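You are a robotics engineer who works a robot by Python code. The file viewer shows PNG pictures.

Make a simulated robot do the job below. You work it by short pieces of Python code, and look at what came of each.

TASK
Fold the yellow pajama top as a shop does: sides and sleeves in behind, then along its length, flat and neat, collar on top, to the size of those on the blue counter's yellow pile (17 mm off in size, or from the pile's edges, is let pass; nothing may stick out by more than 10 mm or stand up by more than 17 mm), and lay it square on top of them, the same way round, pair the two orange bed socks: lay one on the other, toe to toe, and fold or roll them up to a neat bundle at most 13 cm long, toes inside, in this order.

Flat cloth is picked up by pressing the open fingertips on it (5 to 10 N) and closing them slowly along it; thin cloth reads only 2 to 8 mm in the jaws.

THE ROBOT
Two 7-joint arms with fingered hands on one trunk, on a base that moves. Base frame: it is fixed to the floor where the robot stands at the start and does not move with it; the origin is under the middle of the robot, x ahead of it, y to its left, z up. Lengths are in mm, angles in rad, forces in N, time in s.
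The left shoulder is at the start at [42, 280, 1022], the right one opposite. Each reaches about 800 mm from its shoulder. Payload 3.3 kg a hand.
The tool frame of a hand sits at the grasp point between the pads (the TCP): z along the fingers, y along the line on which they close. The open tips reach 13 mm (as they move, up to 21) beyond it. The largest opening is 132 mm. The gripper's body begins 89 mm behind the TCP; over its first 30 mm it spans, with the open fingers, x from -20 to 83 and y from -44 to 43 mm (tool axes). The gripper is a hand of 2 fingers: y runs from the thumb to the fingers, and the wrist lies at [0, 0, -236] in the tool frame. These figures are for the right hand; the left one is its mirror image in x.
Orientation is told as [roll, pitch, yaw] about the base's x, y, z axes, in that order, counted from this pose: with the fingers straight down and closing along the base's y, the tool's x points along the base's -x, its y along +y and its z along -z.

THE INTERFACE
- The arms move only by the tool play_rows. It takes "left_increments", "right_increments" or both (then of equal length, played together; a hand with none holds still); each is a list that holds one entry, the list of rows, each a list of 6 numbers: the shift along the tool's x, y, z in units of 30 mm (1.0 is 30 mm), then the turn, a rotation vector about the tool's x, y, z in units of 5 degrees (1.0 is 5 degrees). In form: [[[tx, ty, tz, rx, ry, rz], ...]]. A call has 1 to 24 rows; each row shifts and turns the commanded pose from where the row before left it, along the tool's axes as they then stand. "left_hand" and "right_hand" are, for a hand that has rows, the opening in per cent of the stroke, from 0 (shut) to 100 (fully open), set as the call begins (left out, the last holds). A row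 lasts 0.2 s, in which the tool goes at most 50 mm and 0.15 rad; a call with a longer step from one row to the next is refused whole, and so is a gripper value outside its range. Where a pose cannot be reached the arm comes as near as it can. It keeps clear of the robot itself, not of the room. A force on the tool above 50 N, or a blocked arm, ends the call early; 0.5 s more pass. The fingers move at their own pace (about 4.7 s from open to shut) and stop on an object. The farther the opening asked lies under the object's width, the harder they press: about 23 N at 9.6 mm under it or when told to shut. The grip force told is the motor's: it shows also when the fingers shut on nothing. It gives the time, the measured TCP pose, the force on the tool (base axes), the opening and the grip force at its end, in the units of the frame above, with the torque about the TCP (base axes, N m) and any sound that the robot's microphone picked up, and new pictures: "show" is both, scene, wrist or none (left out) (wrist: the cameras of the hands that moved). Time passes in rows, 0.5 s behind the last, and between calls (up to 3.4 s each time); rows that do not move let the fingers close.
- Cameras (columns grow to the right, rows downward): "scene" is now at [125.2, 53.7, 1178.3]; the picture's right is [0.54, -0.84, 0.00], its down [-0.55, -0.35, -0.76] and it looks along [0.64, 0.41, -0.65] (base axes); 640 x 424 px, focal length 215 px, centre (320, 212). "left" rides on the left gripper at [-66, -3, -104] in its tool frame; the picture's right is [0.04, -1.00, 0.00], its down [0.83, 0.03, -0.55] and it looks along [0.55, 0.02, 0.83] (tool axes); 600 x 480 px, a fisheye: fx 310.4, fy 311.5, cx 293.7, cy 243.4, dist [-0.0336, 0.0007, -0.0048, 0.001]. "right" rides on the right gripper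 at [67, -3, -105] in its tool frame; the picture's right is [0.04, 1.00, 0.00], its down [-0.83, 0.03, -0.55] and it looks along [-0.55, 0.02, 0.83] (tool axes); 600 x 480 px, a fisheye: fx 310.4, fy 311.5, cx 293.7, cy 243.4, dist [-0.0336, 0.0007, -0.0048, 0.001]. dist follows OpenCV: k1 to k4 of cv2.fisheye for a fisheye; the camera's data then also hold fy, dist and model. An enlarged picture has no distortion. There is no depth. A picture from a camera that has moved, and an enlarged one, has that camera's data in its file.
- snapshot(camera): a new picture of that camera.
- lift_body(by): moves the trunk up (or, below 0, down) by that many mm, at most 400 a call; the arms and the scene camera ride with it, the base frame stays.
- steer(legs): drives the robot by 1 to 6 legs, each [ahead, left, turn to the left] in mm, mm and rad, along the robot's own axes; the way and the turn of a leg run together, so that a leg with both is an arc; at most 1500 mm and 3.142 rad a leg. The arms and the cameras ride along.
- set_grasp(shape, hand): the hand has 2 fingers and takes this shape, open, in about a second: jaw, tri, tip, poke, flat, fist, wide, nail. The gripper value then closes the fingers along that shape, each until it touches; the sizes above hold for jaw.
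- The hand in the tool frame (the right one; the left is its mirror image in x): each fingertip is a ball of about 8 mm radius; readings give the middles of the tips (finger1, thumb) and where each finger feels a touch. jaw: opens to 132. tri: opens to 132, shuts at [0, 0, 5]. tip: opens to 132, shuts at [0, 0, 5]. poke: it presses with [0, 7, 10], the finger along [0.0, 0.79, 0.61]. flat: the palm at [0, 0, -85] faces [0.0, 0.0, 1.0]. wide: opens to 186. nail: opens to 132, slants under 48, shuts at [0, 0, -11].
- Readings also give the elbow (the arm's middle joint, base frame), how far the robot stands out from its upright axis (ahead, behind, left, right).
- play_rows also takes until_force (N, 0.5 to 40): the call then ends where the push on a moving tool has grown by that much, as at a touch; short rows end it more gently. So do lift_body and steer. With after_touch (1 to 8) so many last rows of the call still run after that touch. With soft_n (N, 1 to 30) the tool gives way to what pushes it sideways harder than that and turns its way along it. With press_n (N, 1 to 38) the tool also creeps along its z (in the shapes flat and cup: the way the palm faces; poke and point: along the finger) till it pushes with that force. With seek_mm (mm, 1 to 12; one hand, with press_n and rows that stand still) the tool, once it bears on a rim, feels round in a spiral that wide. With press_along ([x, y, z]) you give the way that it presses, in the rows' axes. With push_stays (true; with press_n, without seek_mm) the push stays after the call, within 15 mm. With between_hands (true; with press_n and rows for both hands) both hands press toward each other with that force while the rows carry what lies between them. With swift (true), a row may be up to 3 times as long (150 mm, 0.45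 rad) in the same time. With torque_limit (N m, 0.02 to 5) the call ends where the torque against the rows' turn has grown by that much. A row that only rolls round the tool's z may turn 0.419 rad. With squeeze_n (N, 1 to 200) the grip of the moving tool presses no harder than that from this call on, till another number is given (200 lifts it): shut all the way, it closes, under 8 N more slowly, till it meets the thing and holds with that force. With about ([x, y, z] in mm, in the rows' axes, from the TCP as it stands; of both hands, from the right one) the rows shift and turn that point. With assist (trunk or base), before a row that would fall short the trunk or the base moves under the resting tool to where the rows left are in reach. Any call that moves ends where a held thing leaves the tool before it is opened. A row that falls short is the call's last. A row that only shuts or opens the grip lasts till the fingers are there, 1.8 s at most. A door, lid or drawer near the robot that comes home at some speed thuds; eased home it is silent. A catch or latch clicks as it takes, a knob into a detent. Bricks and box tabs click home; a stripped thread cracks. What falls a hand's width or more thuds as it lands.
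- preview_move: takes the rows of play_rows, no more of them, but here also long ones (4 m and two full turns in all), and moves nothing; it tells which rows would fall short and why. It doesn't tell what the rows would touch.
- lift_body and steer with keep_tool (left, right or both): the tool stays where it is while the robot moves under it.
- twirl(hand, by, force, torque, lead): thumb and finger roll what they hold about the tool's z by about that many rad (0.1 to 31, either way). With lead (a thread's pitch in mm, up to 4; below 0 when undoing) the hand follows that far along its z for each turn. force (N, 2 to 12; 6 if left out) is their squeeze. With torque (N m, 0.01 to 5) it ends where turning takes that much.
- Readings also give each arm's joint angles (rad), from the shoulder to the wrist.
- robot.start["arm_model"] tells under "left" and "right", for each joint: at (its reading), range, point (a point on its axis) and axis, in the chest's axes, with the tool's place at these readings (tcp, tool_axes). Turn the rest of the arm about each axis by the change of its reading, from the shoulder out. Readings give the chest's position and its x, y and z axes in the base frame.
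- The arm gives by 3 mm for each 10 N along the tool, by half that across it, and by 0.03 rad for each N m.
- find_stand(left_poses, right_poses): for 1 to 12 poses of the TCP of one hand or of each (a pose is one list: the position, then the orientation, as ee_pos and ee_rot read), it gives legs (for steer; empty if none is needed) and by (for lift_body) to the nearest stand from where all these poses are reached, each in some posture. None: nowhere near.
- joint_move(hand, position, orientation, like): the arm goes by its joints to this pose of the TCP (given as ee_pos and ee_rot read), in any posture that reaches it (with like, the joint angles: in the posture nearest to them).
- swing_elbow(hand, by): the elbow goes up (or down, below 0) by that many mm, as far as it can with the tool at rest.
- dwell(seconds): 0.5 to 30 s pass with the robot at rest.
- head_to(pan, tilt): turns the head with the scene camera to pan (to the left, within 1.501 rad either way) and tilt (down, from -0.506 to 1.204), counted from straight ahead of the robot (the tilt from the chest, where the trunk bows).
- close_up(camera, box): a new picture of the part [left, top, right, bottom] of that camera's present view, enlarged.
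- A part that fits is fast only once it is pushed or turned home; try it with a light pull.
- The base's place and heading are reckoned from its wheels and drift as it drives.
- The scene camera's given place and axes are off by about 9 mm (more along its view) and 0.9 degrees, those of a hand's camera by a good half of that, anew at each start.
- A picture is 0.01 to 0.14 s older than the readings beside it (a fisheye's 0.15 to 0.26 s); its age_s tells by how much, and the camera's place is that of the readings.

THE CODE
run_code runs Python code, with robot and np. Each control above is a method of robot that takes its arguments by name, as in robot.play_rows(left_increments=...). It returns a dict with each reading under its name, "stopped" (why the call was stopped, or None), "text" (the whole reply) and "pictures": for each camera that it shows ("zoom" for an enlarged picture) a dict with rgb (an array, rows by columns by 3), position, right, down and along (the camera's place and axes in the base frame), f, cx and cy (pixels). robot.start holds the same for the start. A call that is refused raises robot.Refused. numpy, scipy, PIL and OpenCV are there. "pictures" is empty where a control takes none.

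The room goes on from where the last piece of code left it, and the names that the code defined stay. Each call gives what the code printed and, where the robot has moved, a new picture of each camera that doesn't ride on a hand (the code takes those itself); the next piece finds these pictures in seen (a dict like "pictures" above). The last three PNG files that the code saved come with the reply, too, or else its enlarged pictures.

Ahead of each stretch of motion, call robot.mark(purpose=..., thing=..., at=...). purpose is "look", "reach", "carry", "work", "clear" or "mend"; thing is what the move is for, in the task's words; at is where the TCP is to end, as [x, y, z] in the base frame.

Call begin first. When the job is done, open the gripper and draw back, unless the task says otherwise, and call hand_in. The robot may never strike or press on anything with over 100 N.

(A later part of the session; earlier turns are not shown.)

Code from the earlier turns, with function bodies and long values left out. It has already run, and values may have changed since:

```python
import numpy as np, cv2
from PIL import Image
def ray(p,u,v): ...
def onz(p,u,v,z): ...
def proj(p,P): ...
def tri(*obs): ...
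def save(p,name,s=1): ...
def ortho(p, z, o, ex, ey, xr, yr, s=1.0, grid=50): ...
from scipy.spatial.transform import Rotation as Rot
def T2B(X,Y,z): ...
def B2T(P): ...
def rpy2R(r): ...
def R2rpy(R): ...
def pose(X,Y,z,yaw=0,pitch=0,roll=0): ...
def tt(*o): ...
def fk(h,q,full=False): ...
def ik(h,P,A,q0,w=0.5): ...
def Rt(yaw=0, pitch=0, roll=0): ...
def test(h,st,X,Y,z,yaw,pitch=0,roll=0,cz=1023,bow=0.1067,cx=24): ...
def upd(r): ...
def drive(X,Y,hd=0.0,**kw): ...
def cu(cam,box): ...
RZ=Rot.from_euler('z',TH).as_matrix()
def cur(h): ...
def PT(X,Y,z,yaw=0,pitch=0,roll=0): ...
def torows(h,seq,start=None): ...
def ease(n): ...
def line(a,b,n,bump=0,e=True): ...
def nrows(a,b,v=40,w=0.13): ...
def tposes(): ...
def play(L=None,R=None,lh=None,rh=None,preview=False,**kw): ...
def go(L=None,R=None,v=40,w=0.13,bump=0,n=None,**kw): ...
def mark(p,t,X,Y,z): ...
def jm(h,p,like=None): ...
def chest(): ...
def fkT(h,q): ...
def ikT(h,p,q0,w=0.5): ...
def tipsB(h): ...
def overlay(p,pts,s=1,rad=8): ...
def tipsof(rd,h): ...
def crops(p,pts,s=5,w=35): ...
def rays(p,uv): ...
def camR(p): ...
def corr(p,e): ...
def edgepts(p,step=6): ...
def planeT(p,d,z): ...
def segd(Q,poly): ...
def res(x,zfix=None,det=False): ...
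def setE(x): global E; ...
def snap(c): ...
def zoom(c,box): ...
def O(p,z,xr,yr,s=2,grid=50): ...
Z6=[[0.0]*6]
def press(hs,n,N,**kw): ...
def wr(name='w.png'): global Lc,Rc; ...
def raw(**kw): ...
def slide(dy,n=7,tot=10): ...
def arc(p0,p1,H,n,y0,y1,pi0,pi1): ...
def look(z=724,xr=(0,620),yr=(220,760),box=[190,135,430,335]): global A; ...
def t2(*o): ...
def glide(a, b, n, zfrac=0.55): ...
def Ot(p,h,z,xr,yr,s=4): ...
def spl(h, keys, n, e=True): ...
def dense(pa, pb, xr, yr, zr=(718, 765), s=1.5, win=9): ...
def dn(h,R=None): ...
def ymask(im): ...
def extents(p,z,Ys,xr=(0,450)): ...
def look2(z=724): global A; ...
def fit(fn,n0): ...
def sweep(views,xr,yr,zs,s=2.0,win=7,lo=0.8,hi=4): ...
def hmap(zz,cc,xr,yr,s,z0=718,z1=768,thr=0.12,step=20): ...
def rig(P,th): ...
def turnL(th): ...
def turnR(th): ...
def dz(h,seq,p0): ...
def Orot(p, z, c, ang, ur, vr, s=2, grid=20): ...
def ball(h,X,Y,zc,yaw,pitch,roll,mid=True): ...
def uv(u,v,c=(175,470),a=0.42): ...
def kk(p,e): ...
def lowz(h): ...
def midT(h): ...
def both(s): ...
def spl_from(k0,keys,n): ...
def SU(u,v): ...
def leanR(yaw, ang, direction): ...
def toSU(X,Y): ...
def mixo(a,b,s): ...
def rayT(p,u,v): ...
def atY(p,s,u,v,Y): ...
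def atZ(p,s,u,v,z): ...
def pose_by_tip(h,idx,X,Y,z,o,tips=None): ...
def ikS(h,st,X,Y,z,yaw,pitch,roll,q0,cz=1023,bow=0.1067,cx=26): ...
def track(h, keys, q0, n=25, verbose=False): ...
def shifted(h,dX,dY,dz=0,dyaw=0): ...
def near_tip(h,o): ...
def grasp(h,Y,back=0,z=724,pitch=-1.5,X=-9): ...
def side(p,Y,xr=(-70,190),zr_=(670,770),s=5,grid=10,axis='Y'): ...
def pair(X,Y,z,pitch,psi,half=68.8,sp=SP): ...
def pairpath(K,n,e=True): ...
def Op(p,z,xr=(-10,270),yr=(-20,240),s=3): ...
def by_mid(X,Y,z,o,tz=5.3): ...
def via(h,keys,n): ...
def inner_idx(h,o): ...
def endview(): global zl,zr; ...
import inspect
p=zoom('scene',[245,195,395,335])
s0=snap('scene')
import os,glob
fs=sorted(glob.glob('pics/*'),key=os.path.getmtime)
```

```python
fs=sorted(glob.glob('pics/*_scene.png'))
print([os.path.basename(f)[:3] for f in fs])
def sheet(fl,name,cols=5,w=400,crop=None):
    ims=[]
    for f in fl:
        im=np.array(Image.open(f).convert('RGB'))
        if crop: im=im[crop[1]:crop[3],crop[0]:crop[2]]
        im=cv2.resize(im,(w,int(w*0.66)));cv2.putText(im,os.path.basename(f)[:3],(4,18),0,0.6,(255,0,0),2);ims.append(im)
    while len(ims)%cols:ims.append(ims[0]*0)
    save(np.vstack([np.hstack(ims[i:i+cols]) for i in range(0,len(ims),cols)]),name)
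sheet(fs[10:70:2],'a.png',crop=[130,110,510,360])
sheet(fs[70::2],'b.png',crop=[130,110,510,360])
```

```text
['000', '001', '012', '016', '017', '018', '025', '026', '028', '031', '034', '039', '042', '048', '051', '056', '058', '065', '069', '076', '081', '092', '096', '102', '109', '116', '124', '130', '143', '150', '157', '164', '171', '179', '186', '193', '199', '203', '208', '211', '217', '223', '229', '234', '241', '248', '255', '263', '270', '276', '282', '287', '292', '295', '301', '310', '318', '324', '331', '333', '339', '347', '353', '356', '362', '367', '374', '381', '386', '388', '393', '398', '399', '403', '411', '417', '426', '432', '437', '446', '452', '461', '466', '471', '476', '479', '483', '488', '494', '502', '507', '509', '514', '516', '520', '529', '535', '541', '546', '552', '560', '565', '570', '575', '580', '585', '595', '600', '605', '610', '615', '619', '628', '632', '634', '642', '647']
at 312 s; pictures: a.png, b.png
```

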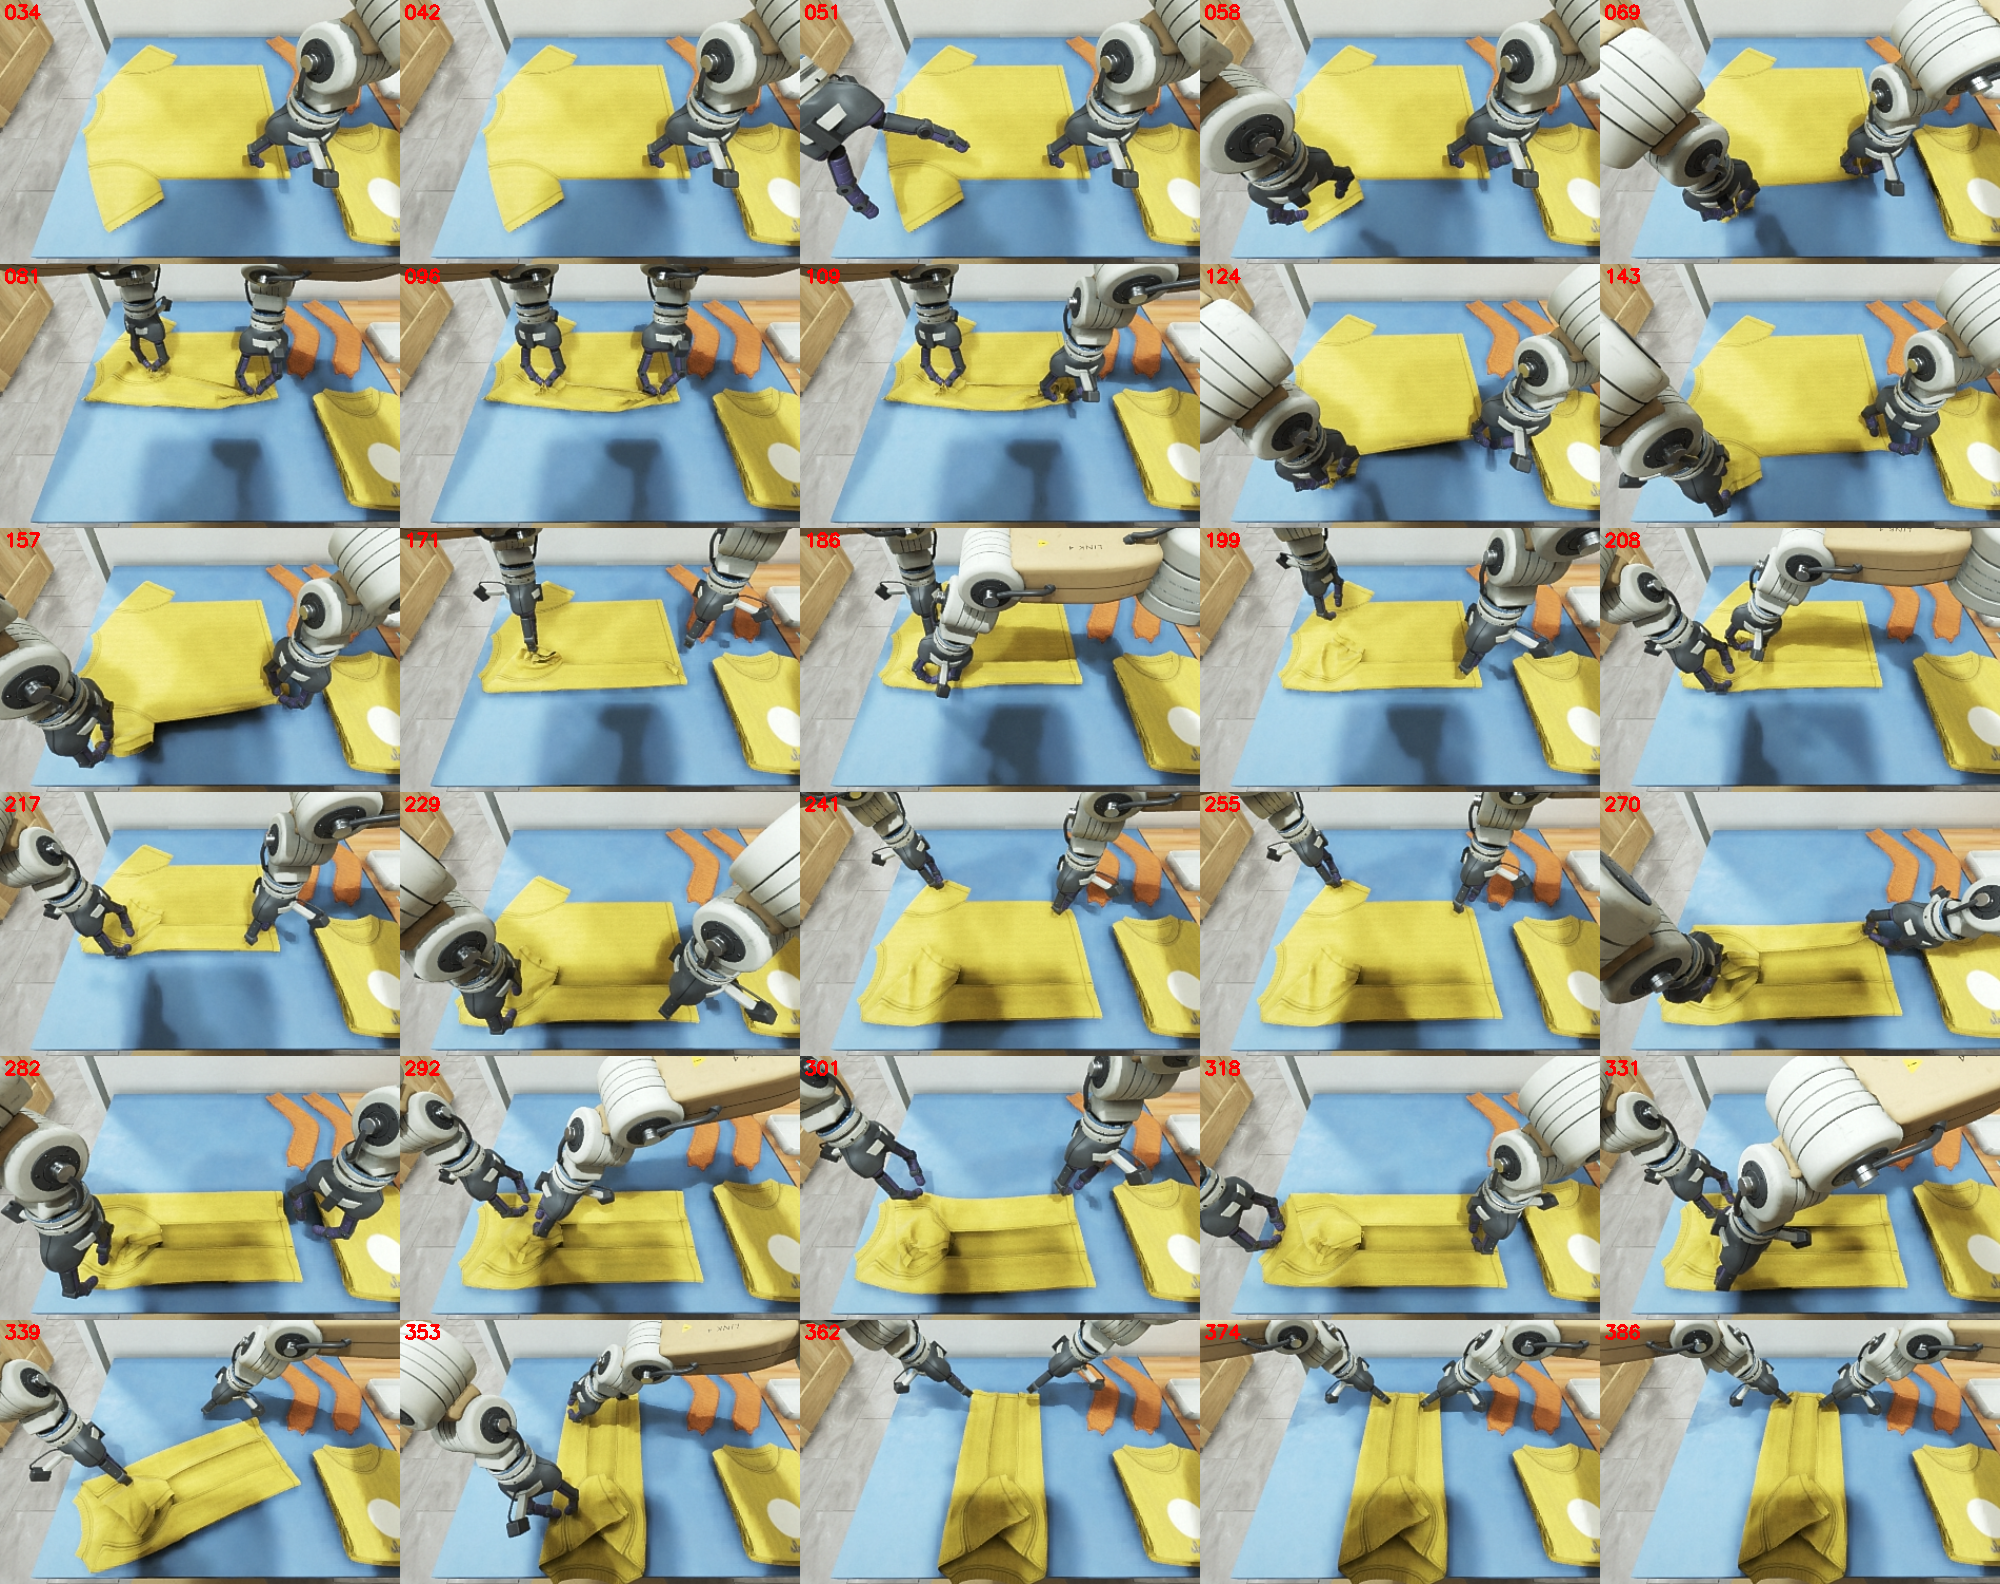

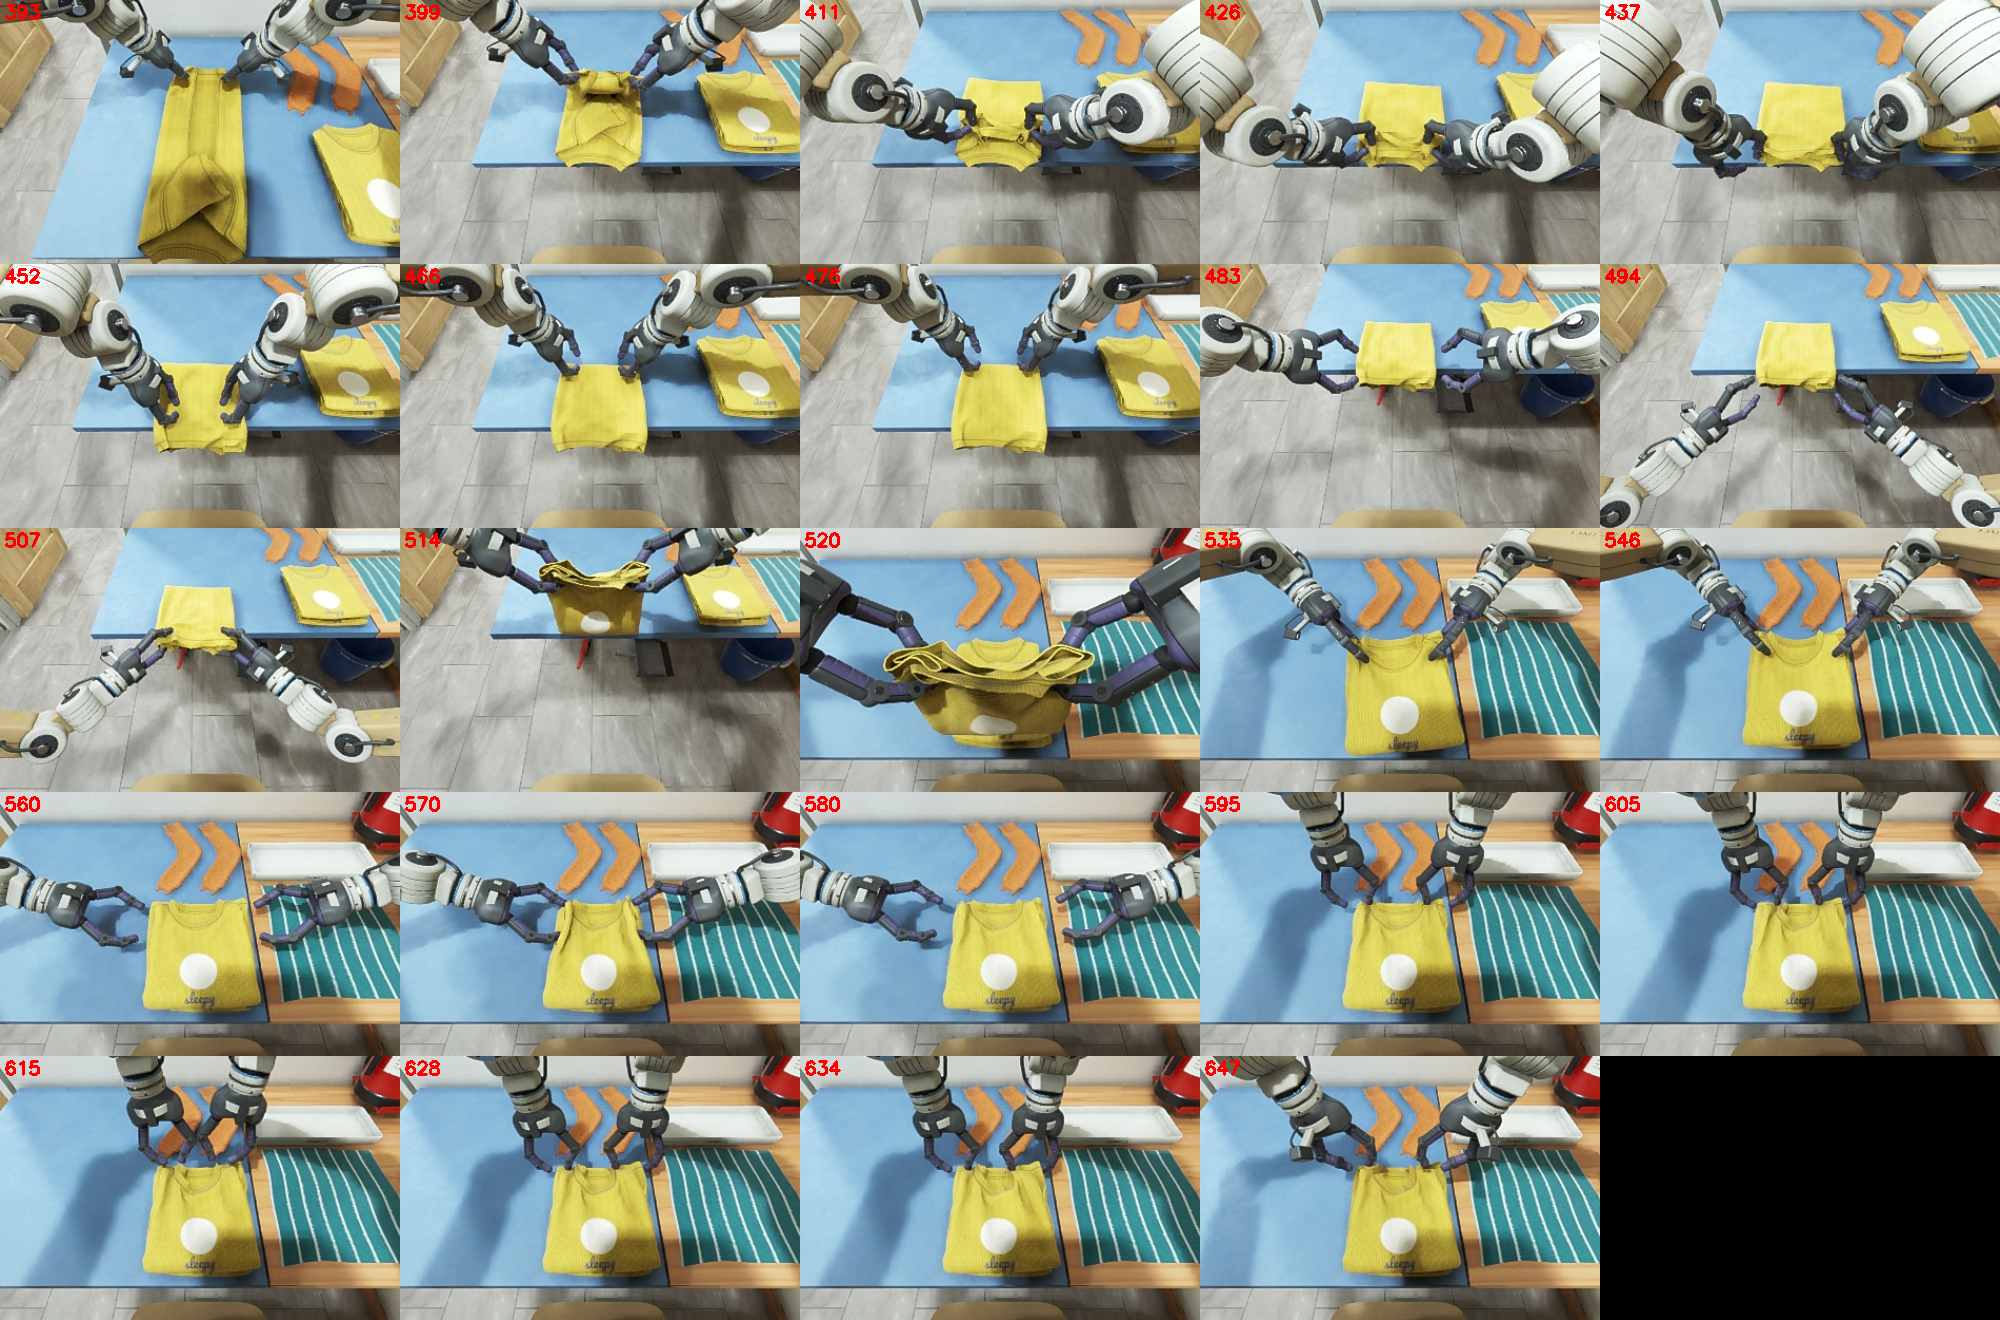

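```python
zl=zoom('left',[220,110,400,260]);zr=zoom('right',[180,110,360,260])
a=Ot(zl,'left',788,(150,250),(130,230),7);b=Ot(zr,'right',788,(150,250),(5,105),7)
save(np.hstack([a,b]),'a.png')
ps=zoom('scene',[265,200,375,260])
a=O(ps,788,(150,250),(130,230),7,20);b=O(ps,788,(150,250),(5,105),7,20)
save(np.hstack([a,b]),'b.png')
print(B2T(zl['position']),B2T(zr['position']),B2T(ps['position']))
```

```text
[125.27090729 235.98614033 934.2505011 ] [ 1.31377784e+02 -9.55950800e-03  9.25909267e+02] [ -67.10702842  110.23802938 1163.45407803]
at 312 s; pictures: a.png, b.png
```

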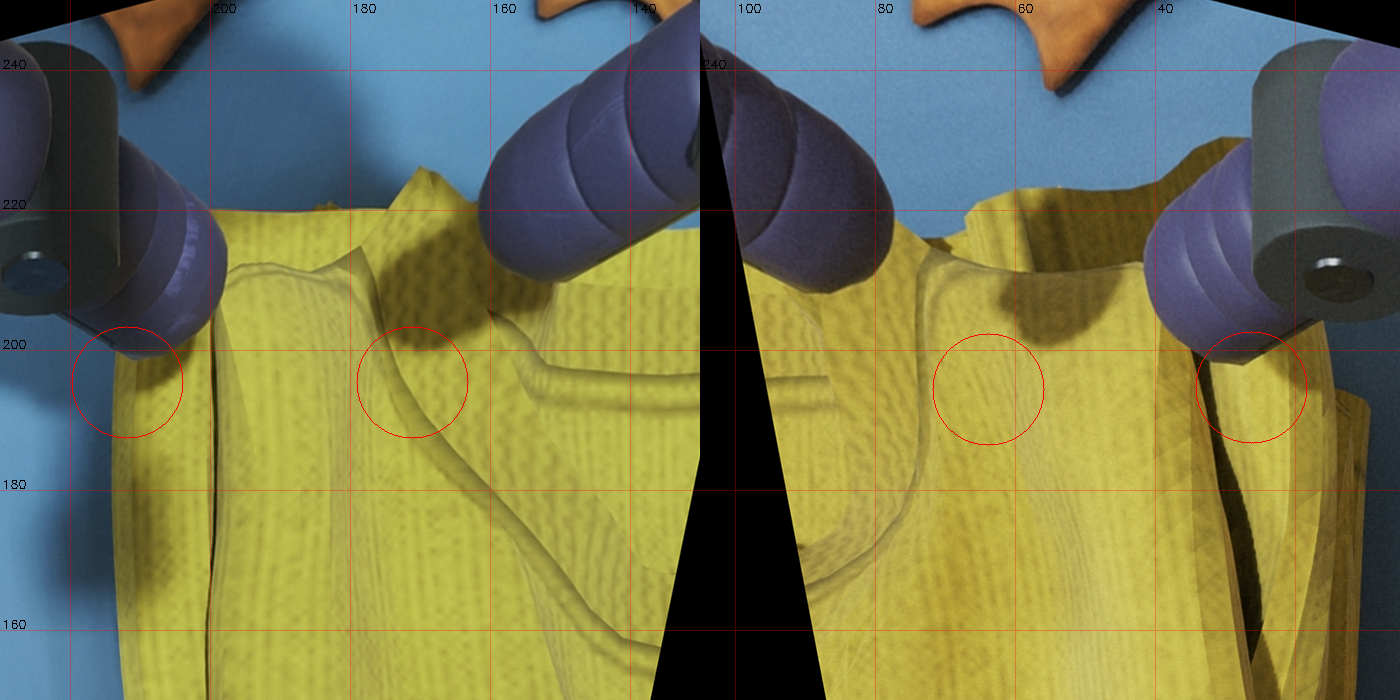

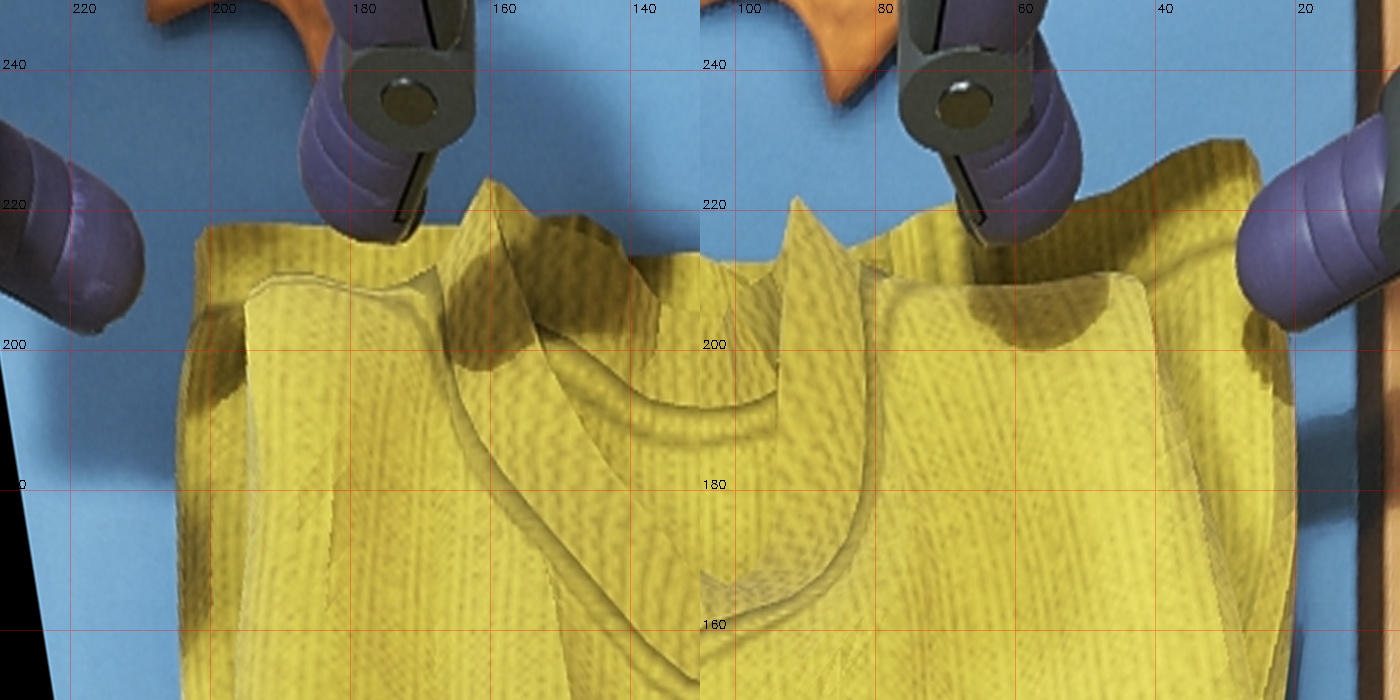

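```python
mark('mend','yellow pajama top (too wide: pinch the shoulders to refold it)',196,187,790)
Lt=by_mid(196,187.5,784.8,(np.pi,0,-0.08));Rt_=by_mid(196,49,784.8,(0,0,0.08))
Ls=glide(cur('left'),Lt,7,0.25);Rs=glide(cur('right'),Rt_,7,0.25)
r=play(Ls,Rs,lh=14.5,rh=14.5)
print([B2T(t).round(1) for h in('left','right') for t in tipsB(h)])
zl=zoom('left',[200,90,420,270]);zr=zoom('right',[160,90,380,270]);ps=zoom('scene',[255,190,385,280])
save(np.hstack([zl['rgb'][::-1,::-1],zr['rgb'][::-1,::-1]]),'a.png');save(ps,'b.png',1.5)
```

```text
left T [196.2 188.1 789.8] yaw,roll,pitch [ 3.141e+00 -8.200e-02  2.000e-03] F [0.3, 0.1, 0.0] open 18.9 grip 0.0 tips [[0.4, 18.5, 5.0], [-0.4, -17.7, 4.6]] q [2.075, 0.086, -1.866, 1.578, -1.22, 0.4, 1.518]
right T [195.6  49.  789.8] yaw,roll,pitch [0.    0.084 0.002] F [0.0, -0.5, -0.2] open 18.0 grip 0.1 tips [[-0.2, 18.2, 6.4], [-0.2, -17.7, 4.7]] q [2.087, 0.096, -1.881, 1.597, -1.201, 0.405, 1.531]
t 313.6 stopped None base [-210.253  118.169    0.341] chest [-185.  120. 1024.]
["left joints allow a turn about the tool's z of: [4.887, -1.571]", "right joints allow a turn about the tool's z of: [1.571, -4.887]"]
[array([196.6, 169.2, 786.3]), array([195.8, 205.4, 783.8]), array([195.8,  67.7, 784.9]), array([195.8,  31.7, 783.6])]
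at 314 s; pictures: scene, a.png, b.png
```

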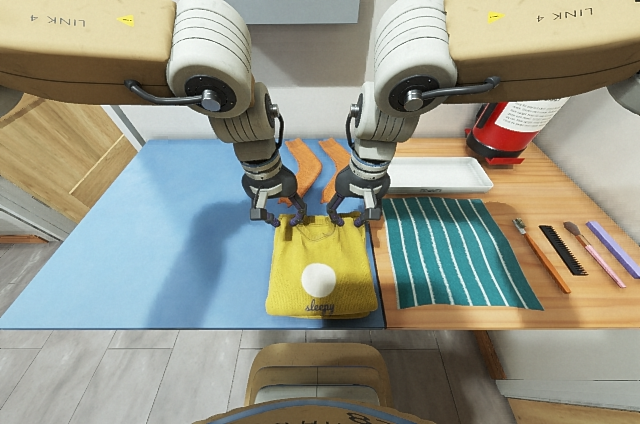

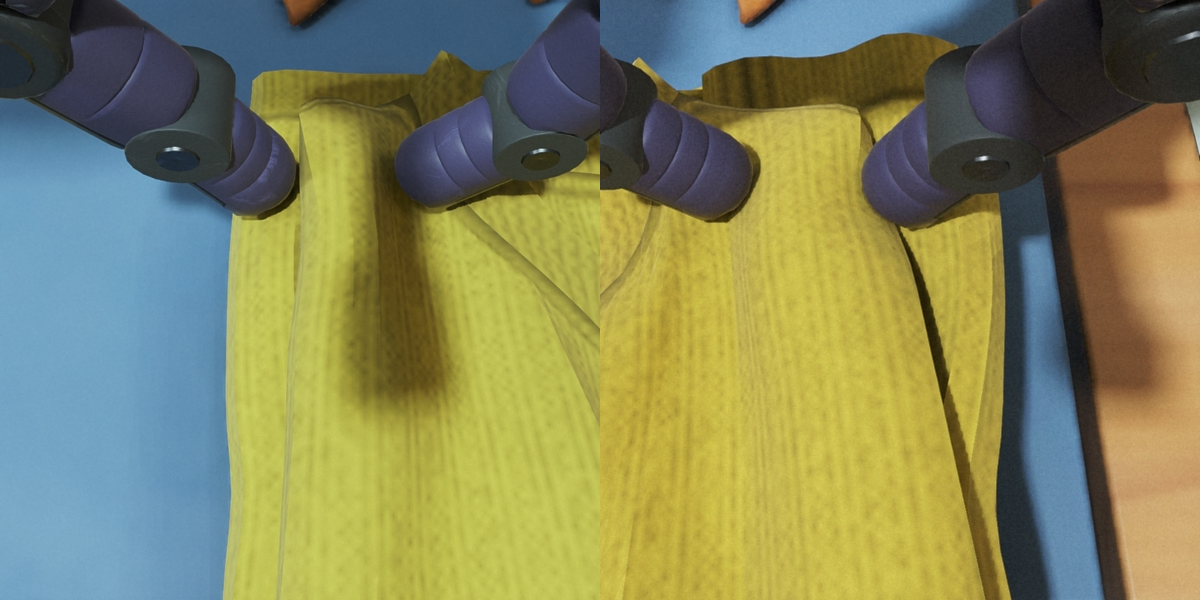

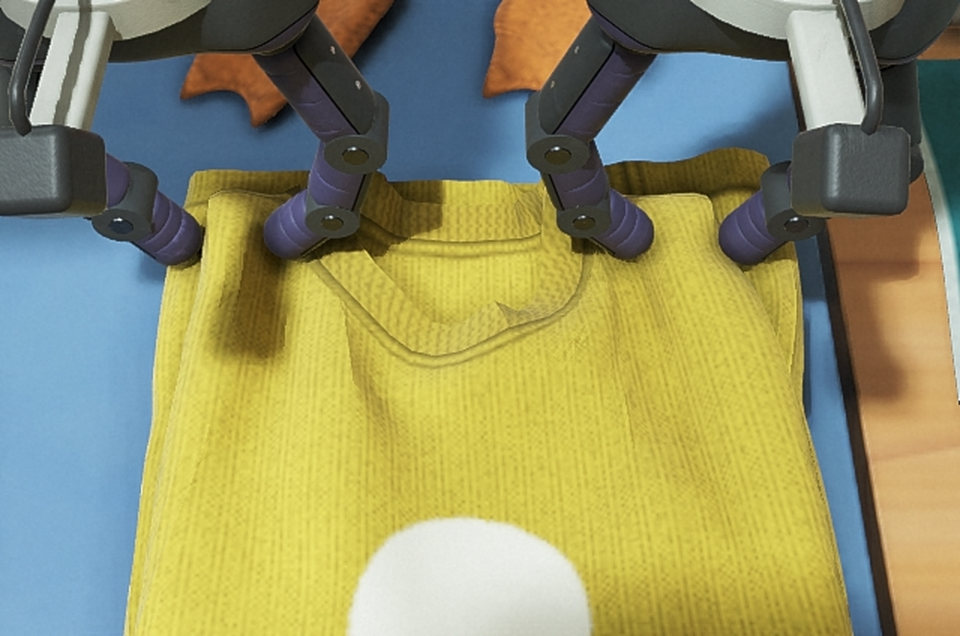

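```python
rows=[[[0,-7/3/30,1.2/30,0,0,0]]*3+Z6*3]
r=raw(left_increments=rows,right_increments=rows,left_hand=0,right_hand=0)
print([B2T(t).round(1) for h in('left','right') for t in tipsB(h)])
zl=zoom('left',[200,90,420,270]);zr=zoom('right',[160,90,380,270]);ps=zoom('scene',[255,190,385,280])
save(np.hstack([zl['rgb'][::-1,::-1],zr['rgb'][::-1,::-1]]),'a.png');save(ps,'b.png',1.5)
```

```text
left T [195.9 194.5 786. ] yaw,roll,pitch [ 3.139e+00 -8.400e-02  2.000e-03] F [0.6, -0.6, 0.5] open 0.0 grip 23.0 tips [[0.3, 9.6, 7.7], [0.2, -6.3, 4.4]] q [2.068, 0.108, -1.868, 1.6, -1.216, 0.386, 1.515]
right T [195.3  42.2 786.1] yaw,roll,pitch [0.    0.084 0.002] F [-0.1, 0.0, 0.4] open 0.0 grip 23.4 tips [[0.3, 10.3, 6.0], [-0.4, -7.2, 5.6]] q [2.08, 0.119, -1.885, 1.62, -1.197, 0.391, 1.527]
t 315.3 stopped None base [-210.253  118.169    0.341] chest [-186.  120. 1024.]
[]
[array([196.2, 184.2, 779.1]), array([196.1, 200.4, 781.1]), array([195.,  53., 781.]), array([195.7,  35.5, 779.9])]
at 315 s; pictures: scene, a.png, b.png
```

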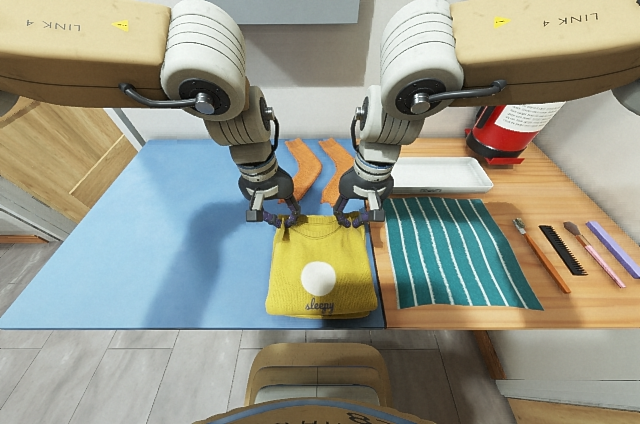

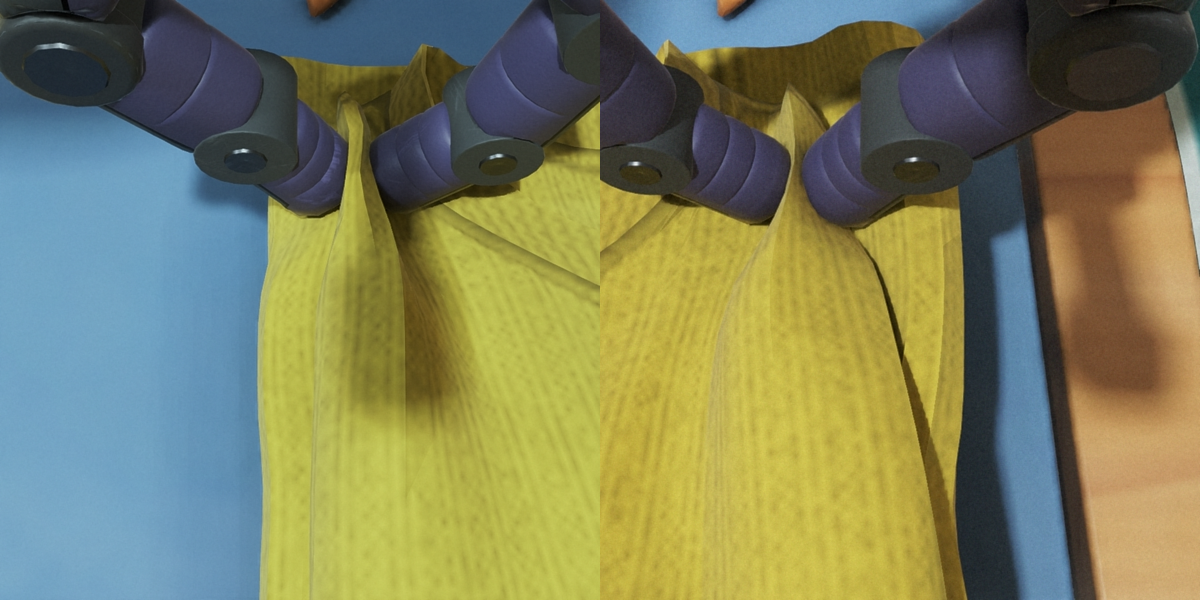

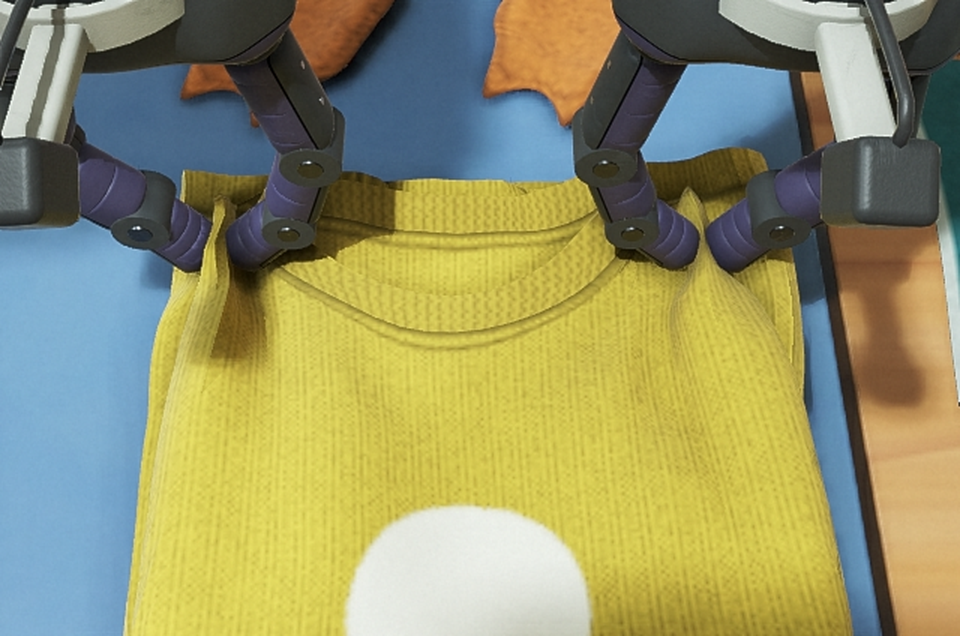

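```python
mark('mend','yellow pajama top (draw it off the pile to refold it)',196,195,803)
Lt=by_mid(196,195.5,799,(np.pi,0,-0.8));Rt_=by_mid(195.5,41,799,(0,0,0.8))
def rot_about_mid(h,X,Y,z,o,n,zlead=True):
    P,R=cur(h);m=B2T(P+R@np.array([0,0,5.3]));R1=RZ@Rt(*o);rv=Rot.from_matrix(R.T@R1).as_rotvec();out=[]
    for s in ease(n):
        Rs=R@Rot.from_rotvec(rv*s).as_matrix();sz=min(1,s*1.6) if zlead else s
        mm=m+(np.array([X,Y,z])-m)*np.array([s,s,sz]);out.append((T2B(*mm)-Rs@np.array([0,0,5.3]),Rs))
    return out
Ls=rot_about_mid('left',196,195.5,799,(np.pi,0,-0.8),9);Rs=rot_about_mid('right',195.5,41,799,(0,0,0.8),9)
r=play(Ls,Rs)
print([B2T(t).round(1) for h in('left','right') for t in tipsB(h)])
zl=zoom('left',[150,40,450,290]);zr=zoom('right',[130,40,430,290]);ps=zoom('scene',[245,185,395,335])
save(np.hstack([zl['rgb'][::-1,::-1],zr['rgb'][::-1,::-1]]),'a.png');save(ps,'b.png',1.5)
```

```text
left T [195.8 199.7 802.6] yaw,roll,pitch [ 3.141e+00 -7.990e-01 -2.000e-03] F [-0.3, 0.1, 0.4] open 0.0 grip 23.0 tips [[-0.2, 10.9, 7.3], [0.3, -5.4, 3.9]] q [1.758, 0.754, -1.71, 1.894, -0.714, 0.326, 1.278]
right T [195.6  37.2 802.6] yaw,roll,pitch [-0.003  0.798 -0.009] F [-0.4, -0.2, 0.0] open 0.0 grip 23.0 tips [[0.1, 10.4, 7.1], [0.4, -6.3, 4.9]] q [1.759, 0.766, -1.712, 1.904, -0.714, 0.321, 1.274]
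t 317.6 stopped None base [-210.253  118.169    0.341] chest [-186.  120. 1025.]
["left joints allow a turn about the tool's z of: [4.538, -1.745]", "right joints allow a turn about the tool's z of: [1.745, -4.538]"]
[array([195.6, 186.8, 805.3]), array([196.2, 200.6, 796. ]), array([195.5,  49.6, 805.1]), array([195.3,  36.3, 794.7])]
at 318 s; pictures: scene, a.png, b.png
```

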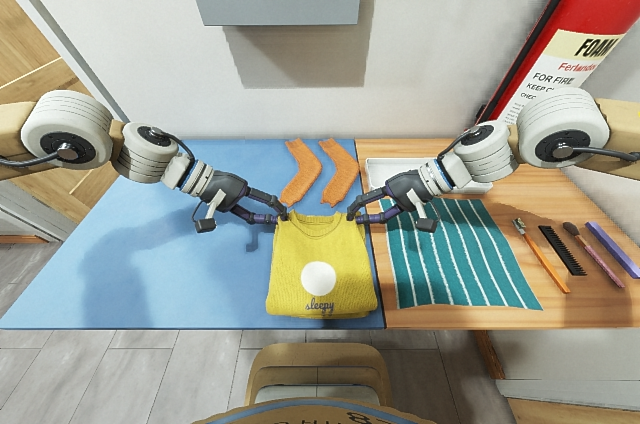

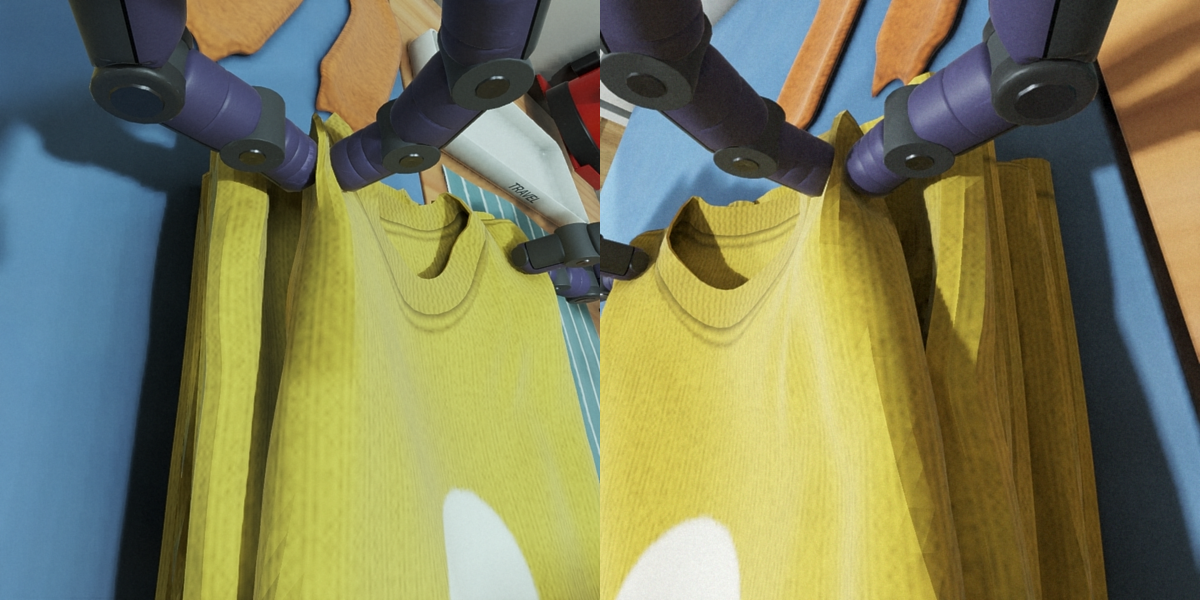

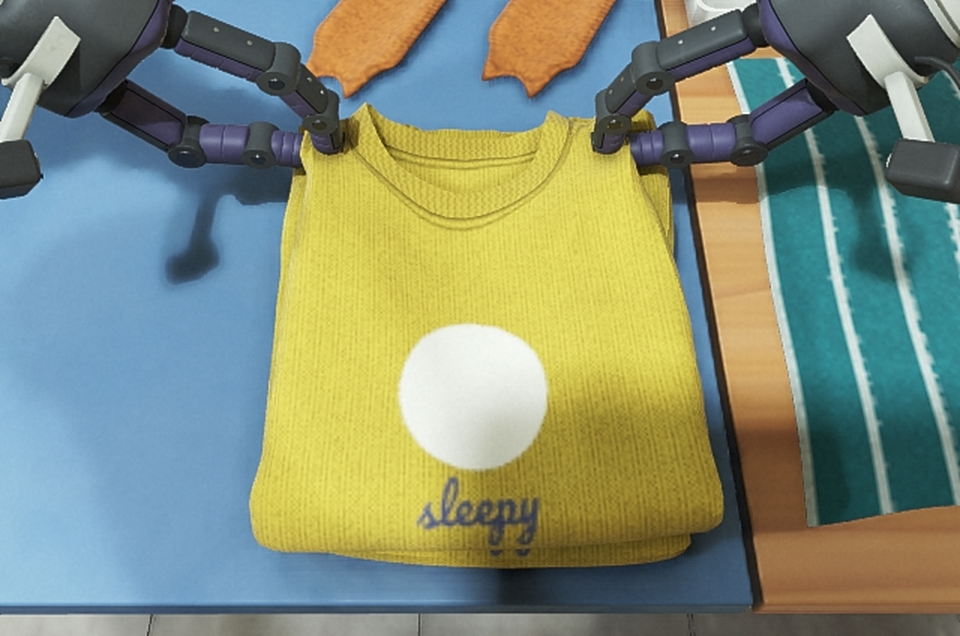

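```python
mark('mend','yellow pajama top (draw it off the pile to refold it)',226,310,803)
r=drive(-180,228);tposes()
ps=zoom('scene',[235,175,445,345]);save(ps,'b.png',1.5)
zl=zoom('left',[120,0,480,290]);zr=zoom('right',[100,0,460,290])
save(np.hstack([zl['rgb'][::-1,::-1],zr['rgb'][::-1,::-1]]),'a.png')
```

```text
left T [227.5 307.6 802.5] yaw,roll,pitch [ 3.137e+00 -7.990e-01  2.000e-03] F [-0.4, 0.1, 0.1] open 0.0 grip 23.6 tips [[-0.2, 10.9, 7.3], [0.3, -5.4, 3.9]] q [1.758, 0.754, -1.71, 1.894, -0.714, 0.326, 1.278]
right T [226.4 144.9 802. ] yaw,roll,pitch [-0.007  0.794 -0.008] F [0.3, -0.4, 0.1] open 0.0 grip 23.1 tips [[0.1, 10.4, 7.1], [0.4, -6.3, 4.9]] q [1.761, 0.764, -1.714, 1.901, -0.717, 0.325, 1.276]
t 319.1 stopped None base [-178.853  227.75     0.333] chest [-155.  229. 1025.]
at 319 s; pictures: scene, b.png, a.png
```

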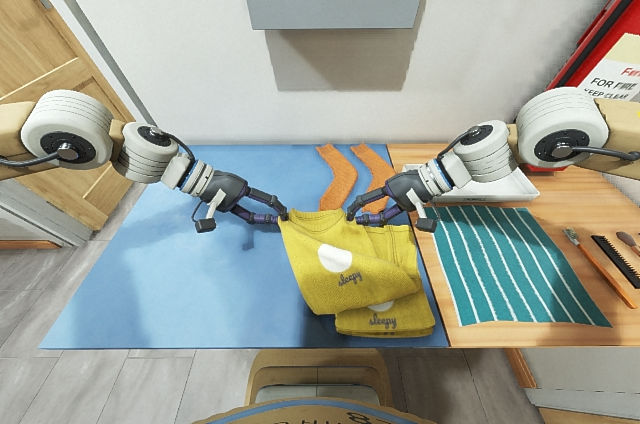

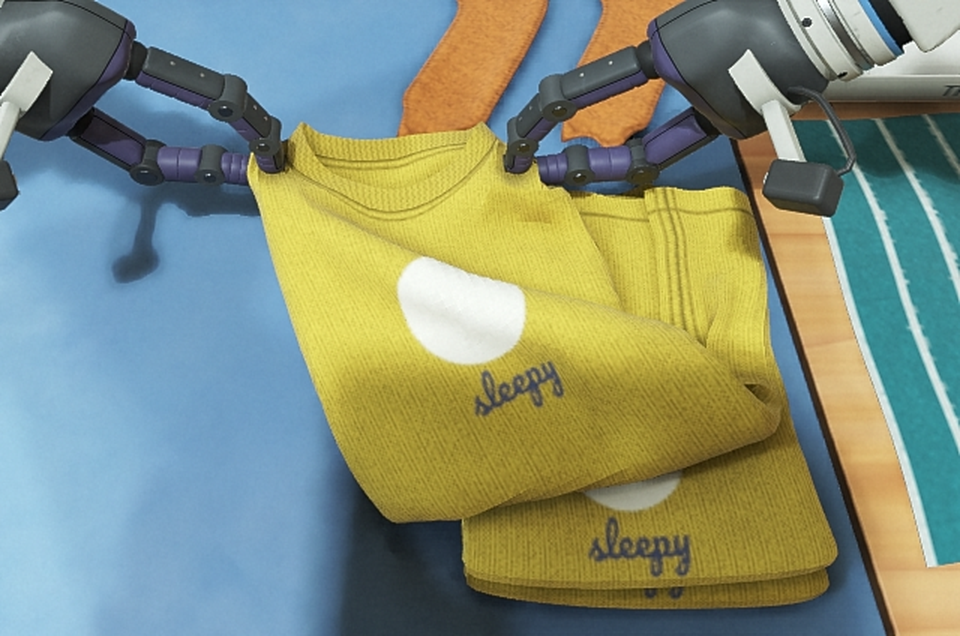

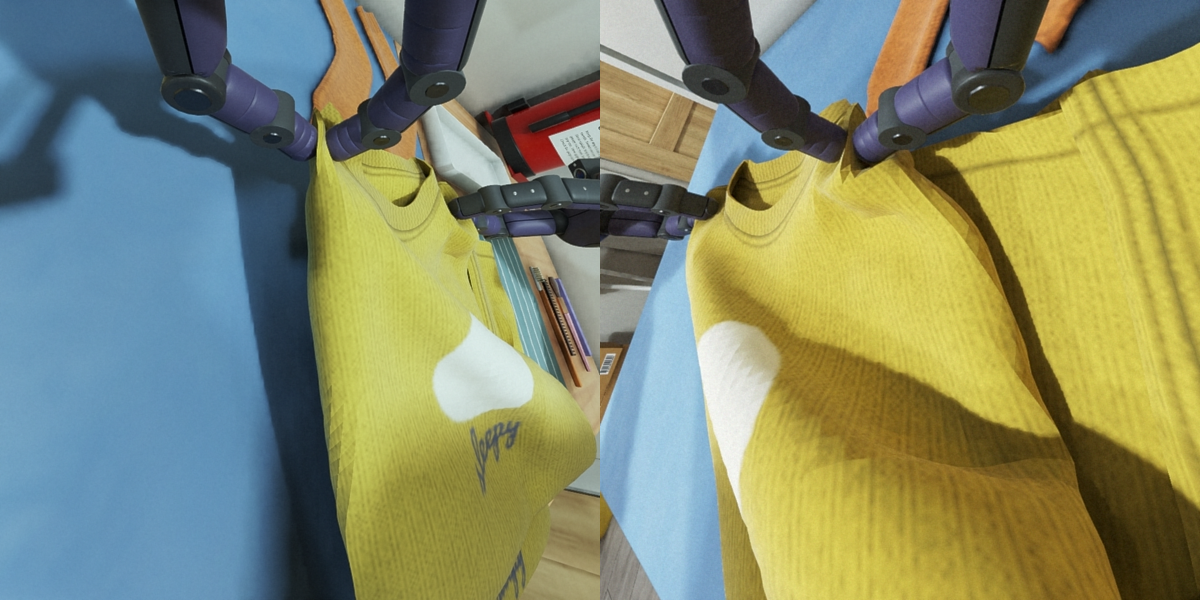

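```python
mark('mend','yellow pajama top (lay the collar half back on the hem half)',200,200,803)
r=drive(-206,118);tposes()
ps=zoom('scene',[245,185,395,335]);save(ps,'b.png',1.5)
zl=zoom('left',[120,0,480,290]);zr=zoom('right',[100,0,460,290])
save(np.hstack([zl['rgb'][::-1,::-1],zr['rgb'][::-1,::-1]]),'a.png')
save(Op(ps,785),'c.png')
```

```text
left T [199.3 196.9 803.1] yaw,roll,pitch [-3.139 -0.794 -0.004] F [0.2, -0.8, 0.5] open 0.0 grip 22.9 tips [[-0.2, 10.9, 7.3], [0.3, -5.4, 3.9]] q [1.758, 0.756, -1.712, 1.89, -0.714, 0.328, 1.274]
right T [199.3  34.2 801.8] yaw,roll,pitch [-0.003  0.799 -0.006] F [0.0, -0.5, -0.1] open 0.0 grip 23.9 tips [[0.1, 10.4, 7.1], [0.4, -6.3, 4.9]] q [1.759, 0.759, -1.714, 1.897, -0.717, 0.325, 1.278]
t 320.3 stopped None base [-209.583  118.57     0.339] chest [-183.  115. 1025.]
at 321 s; pictures: scene, b.png, a.png, c.png
```

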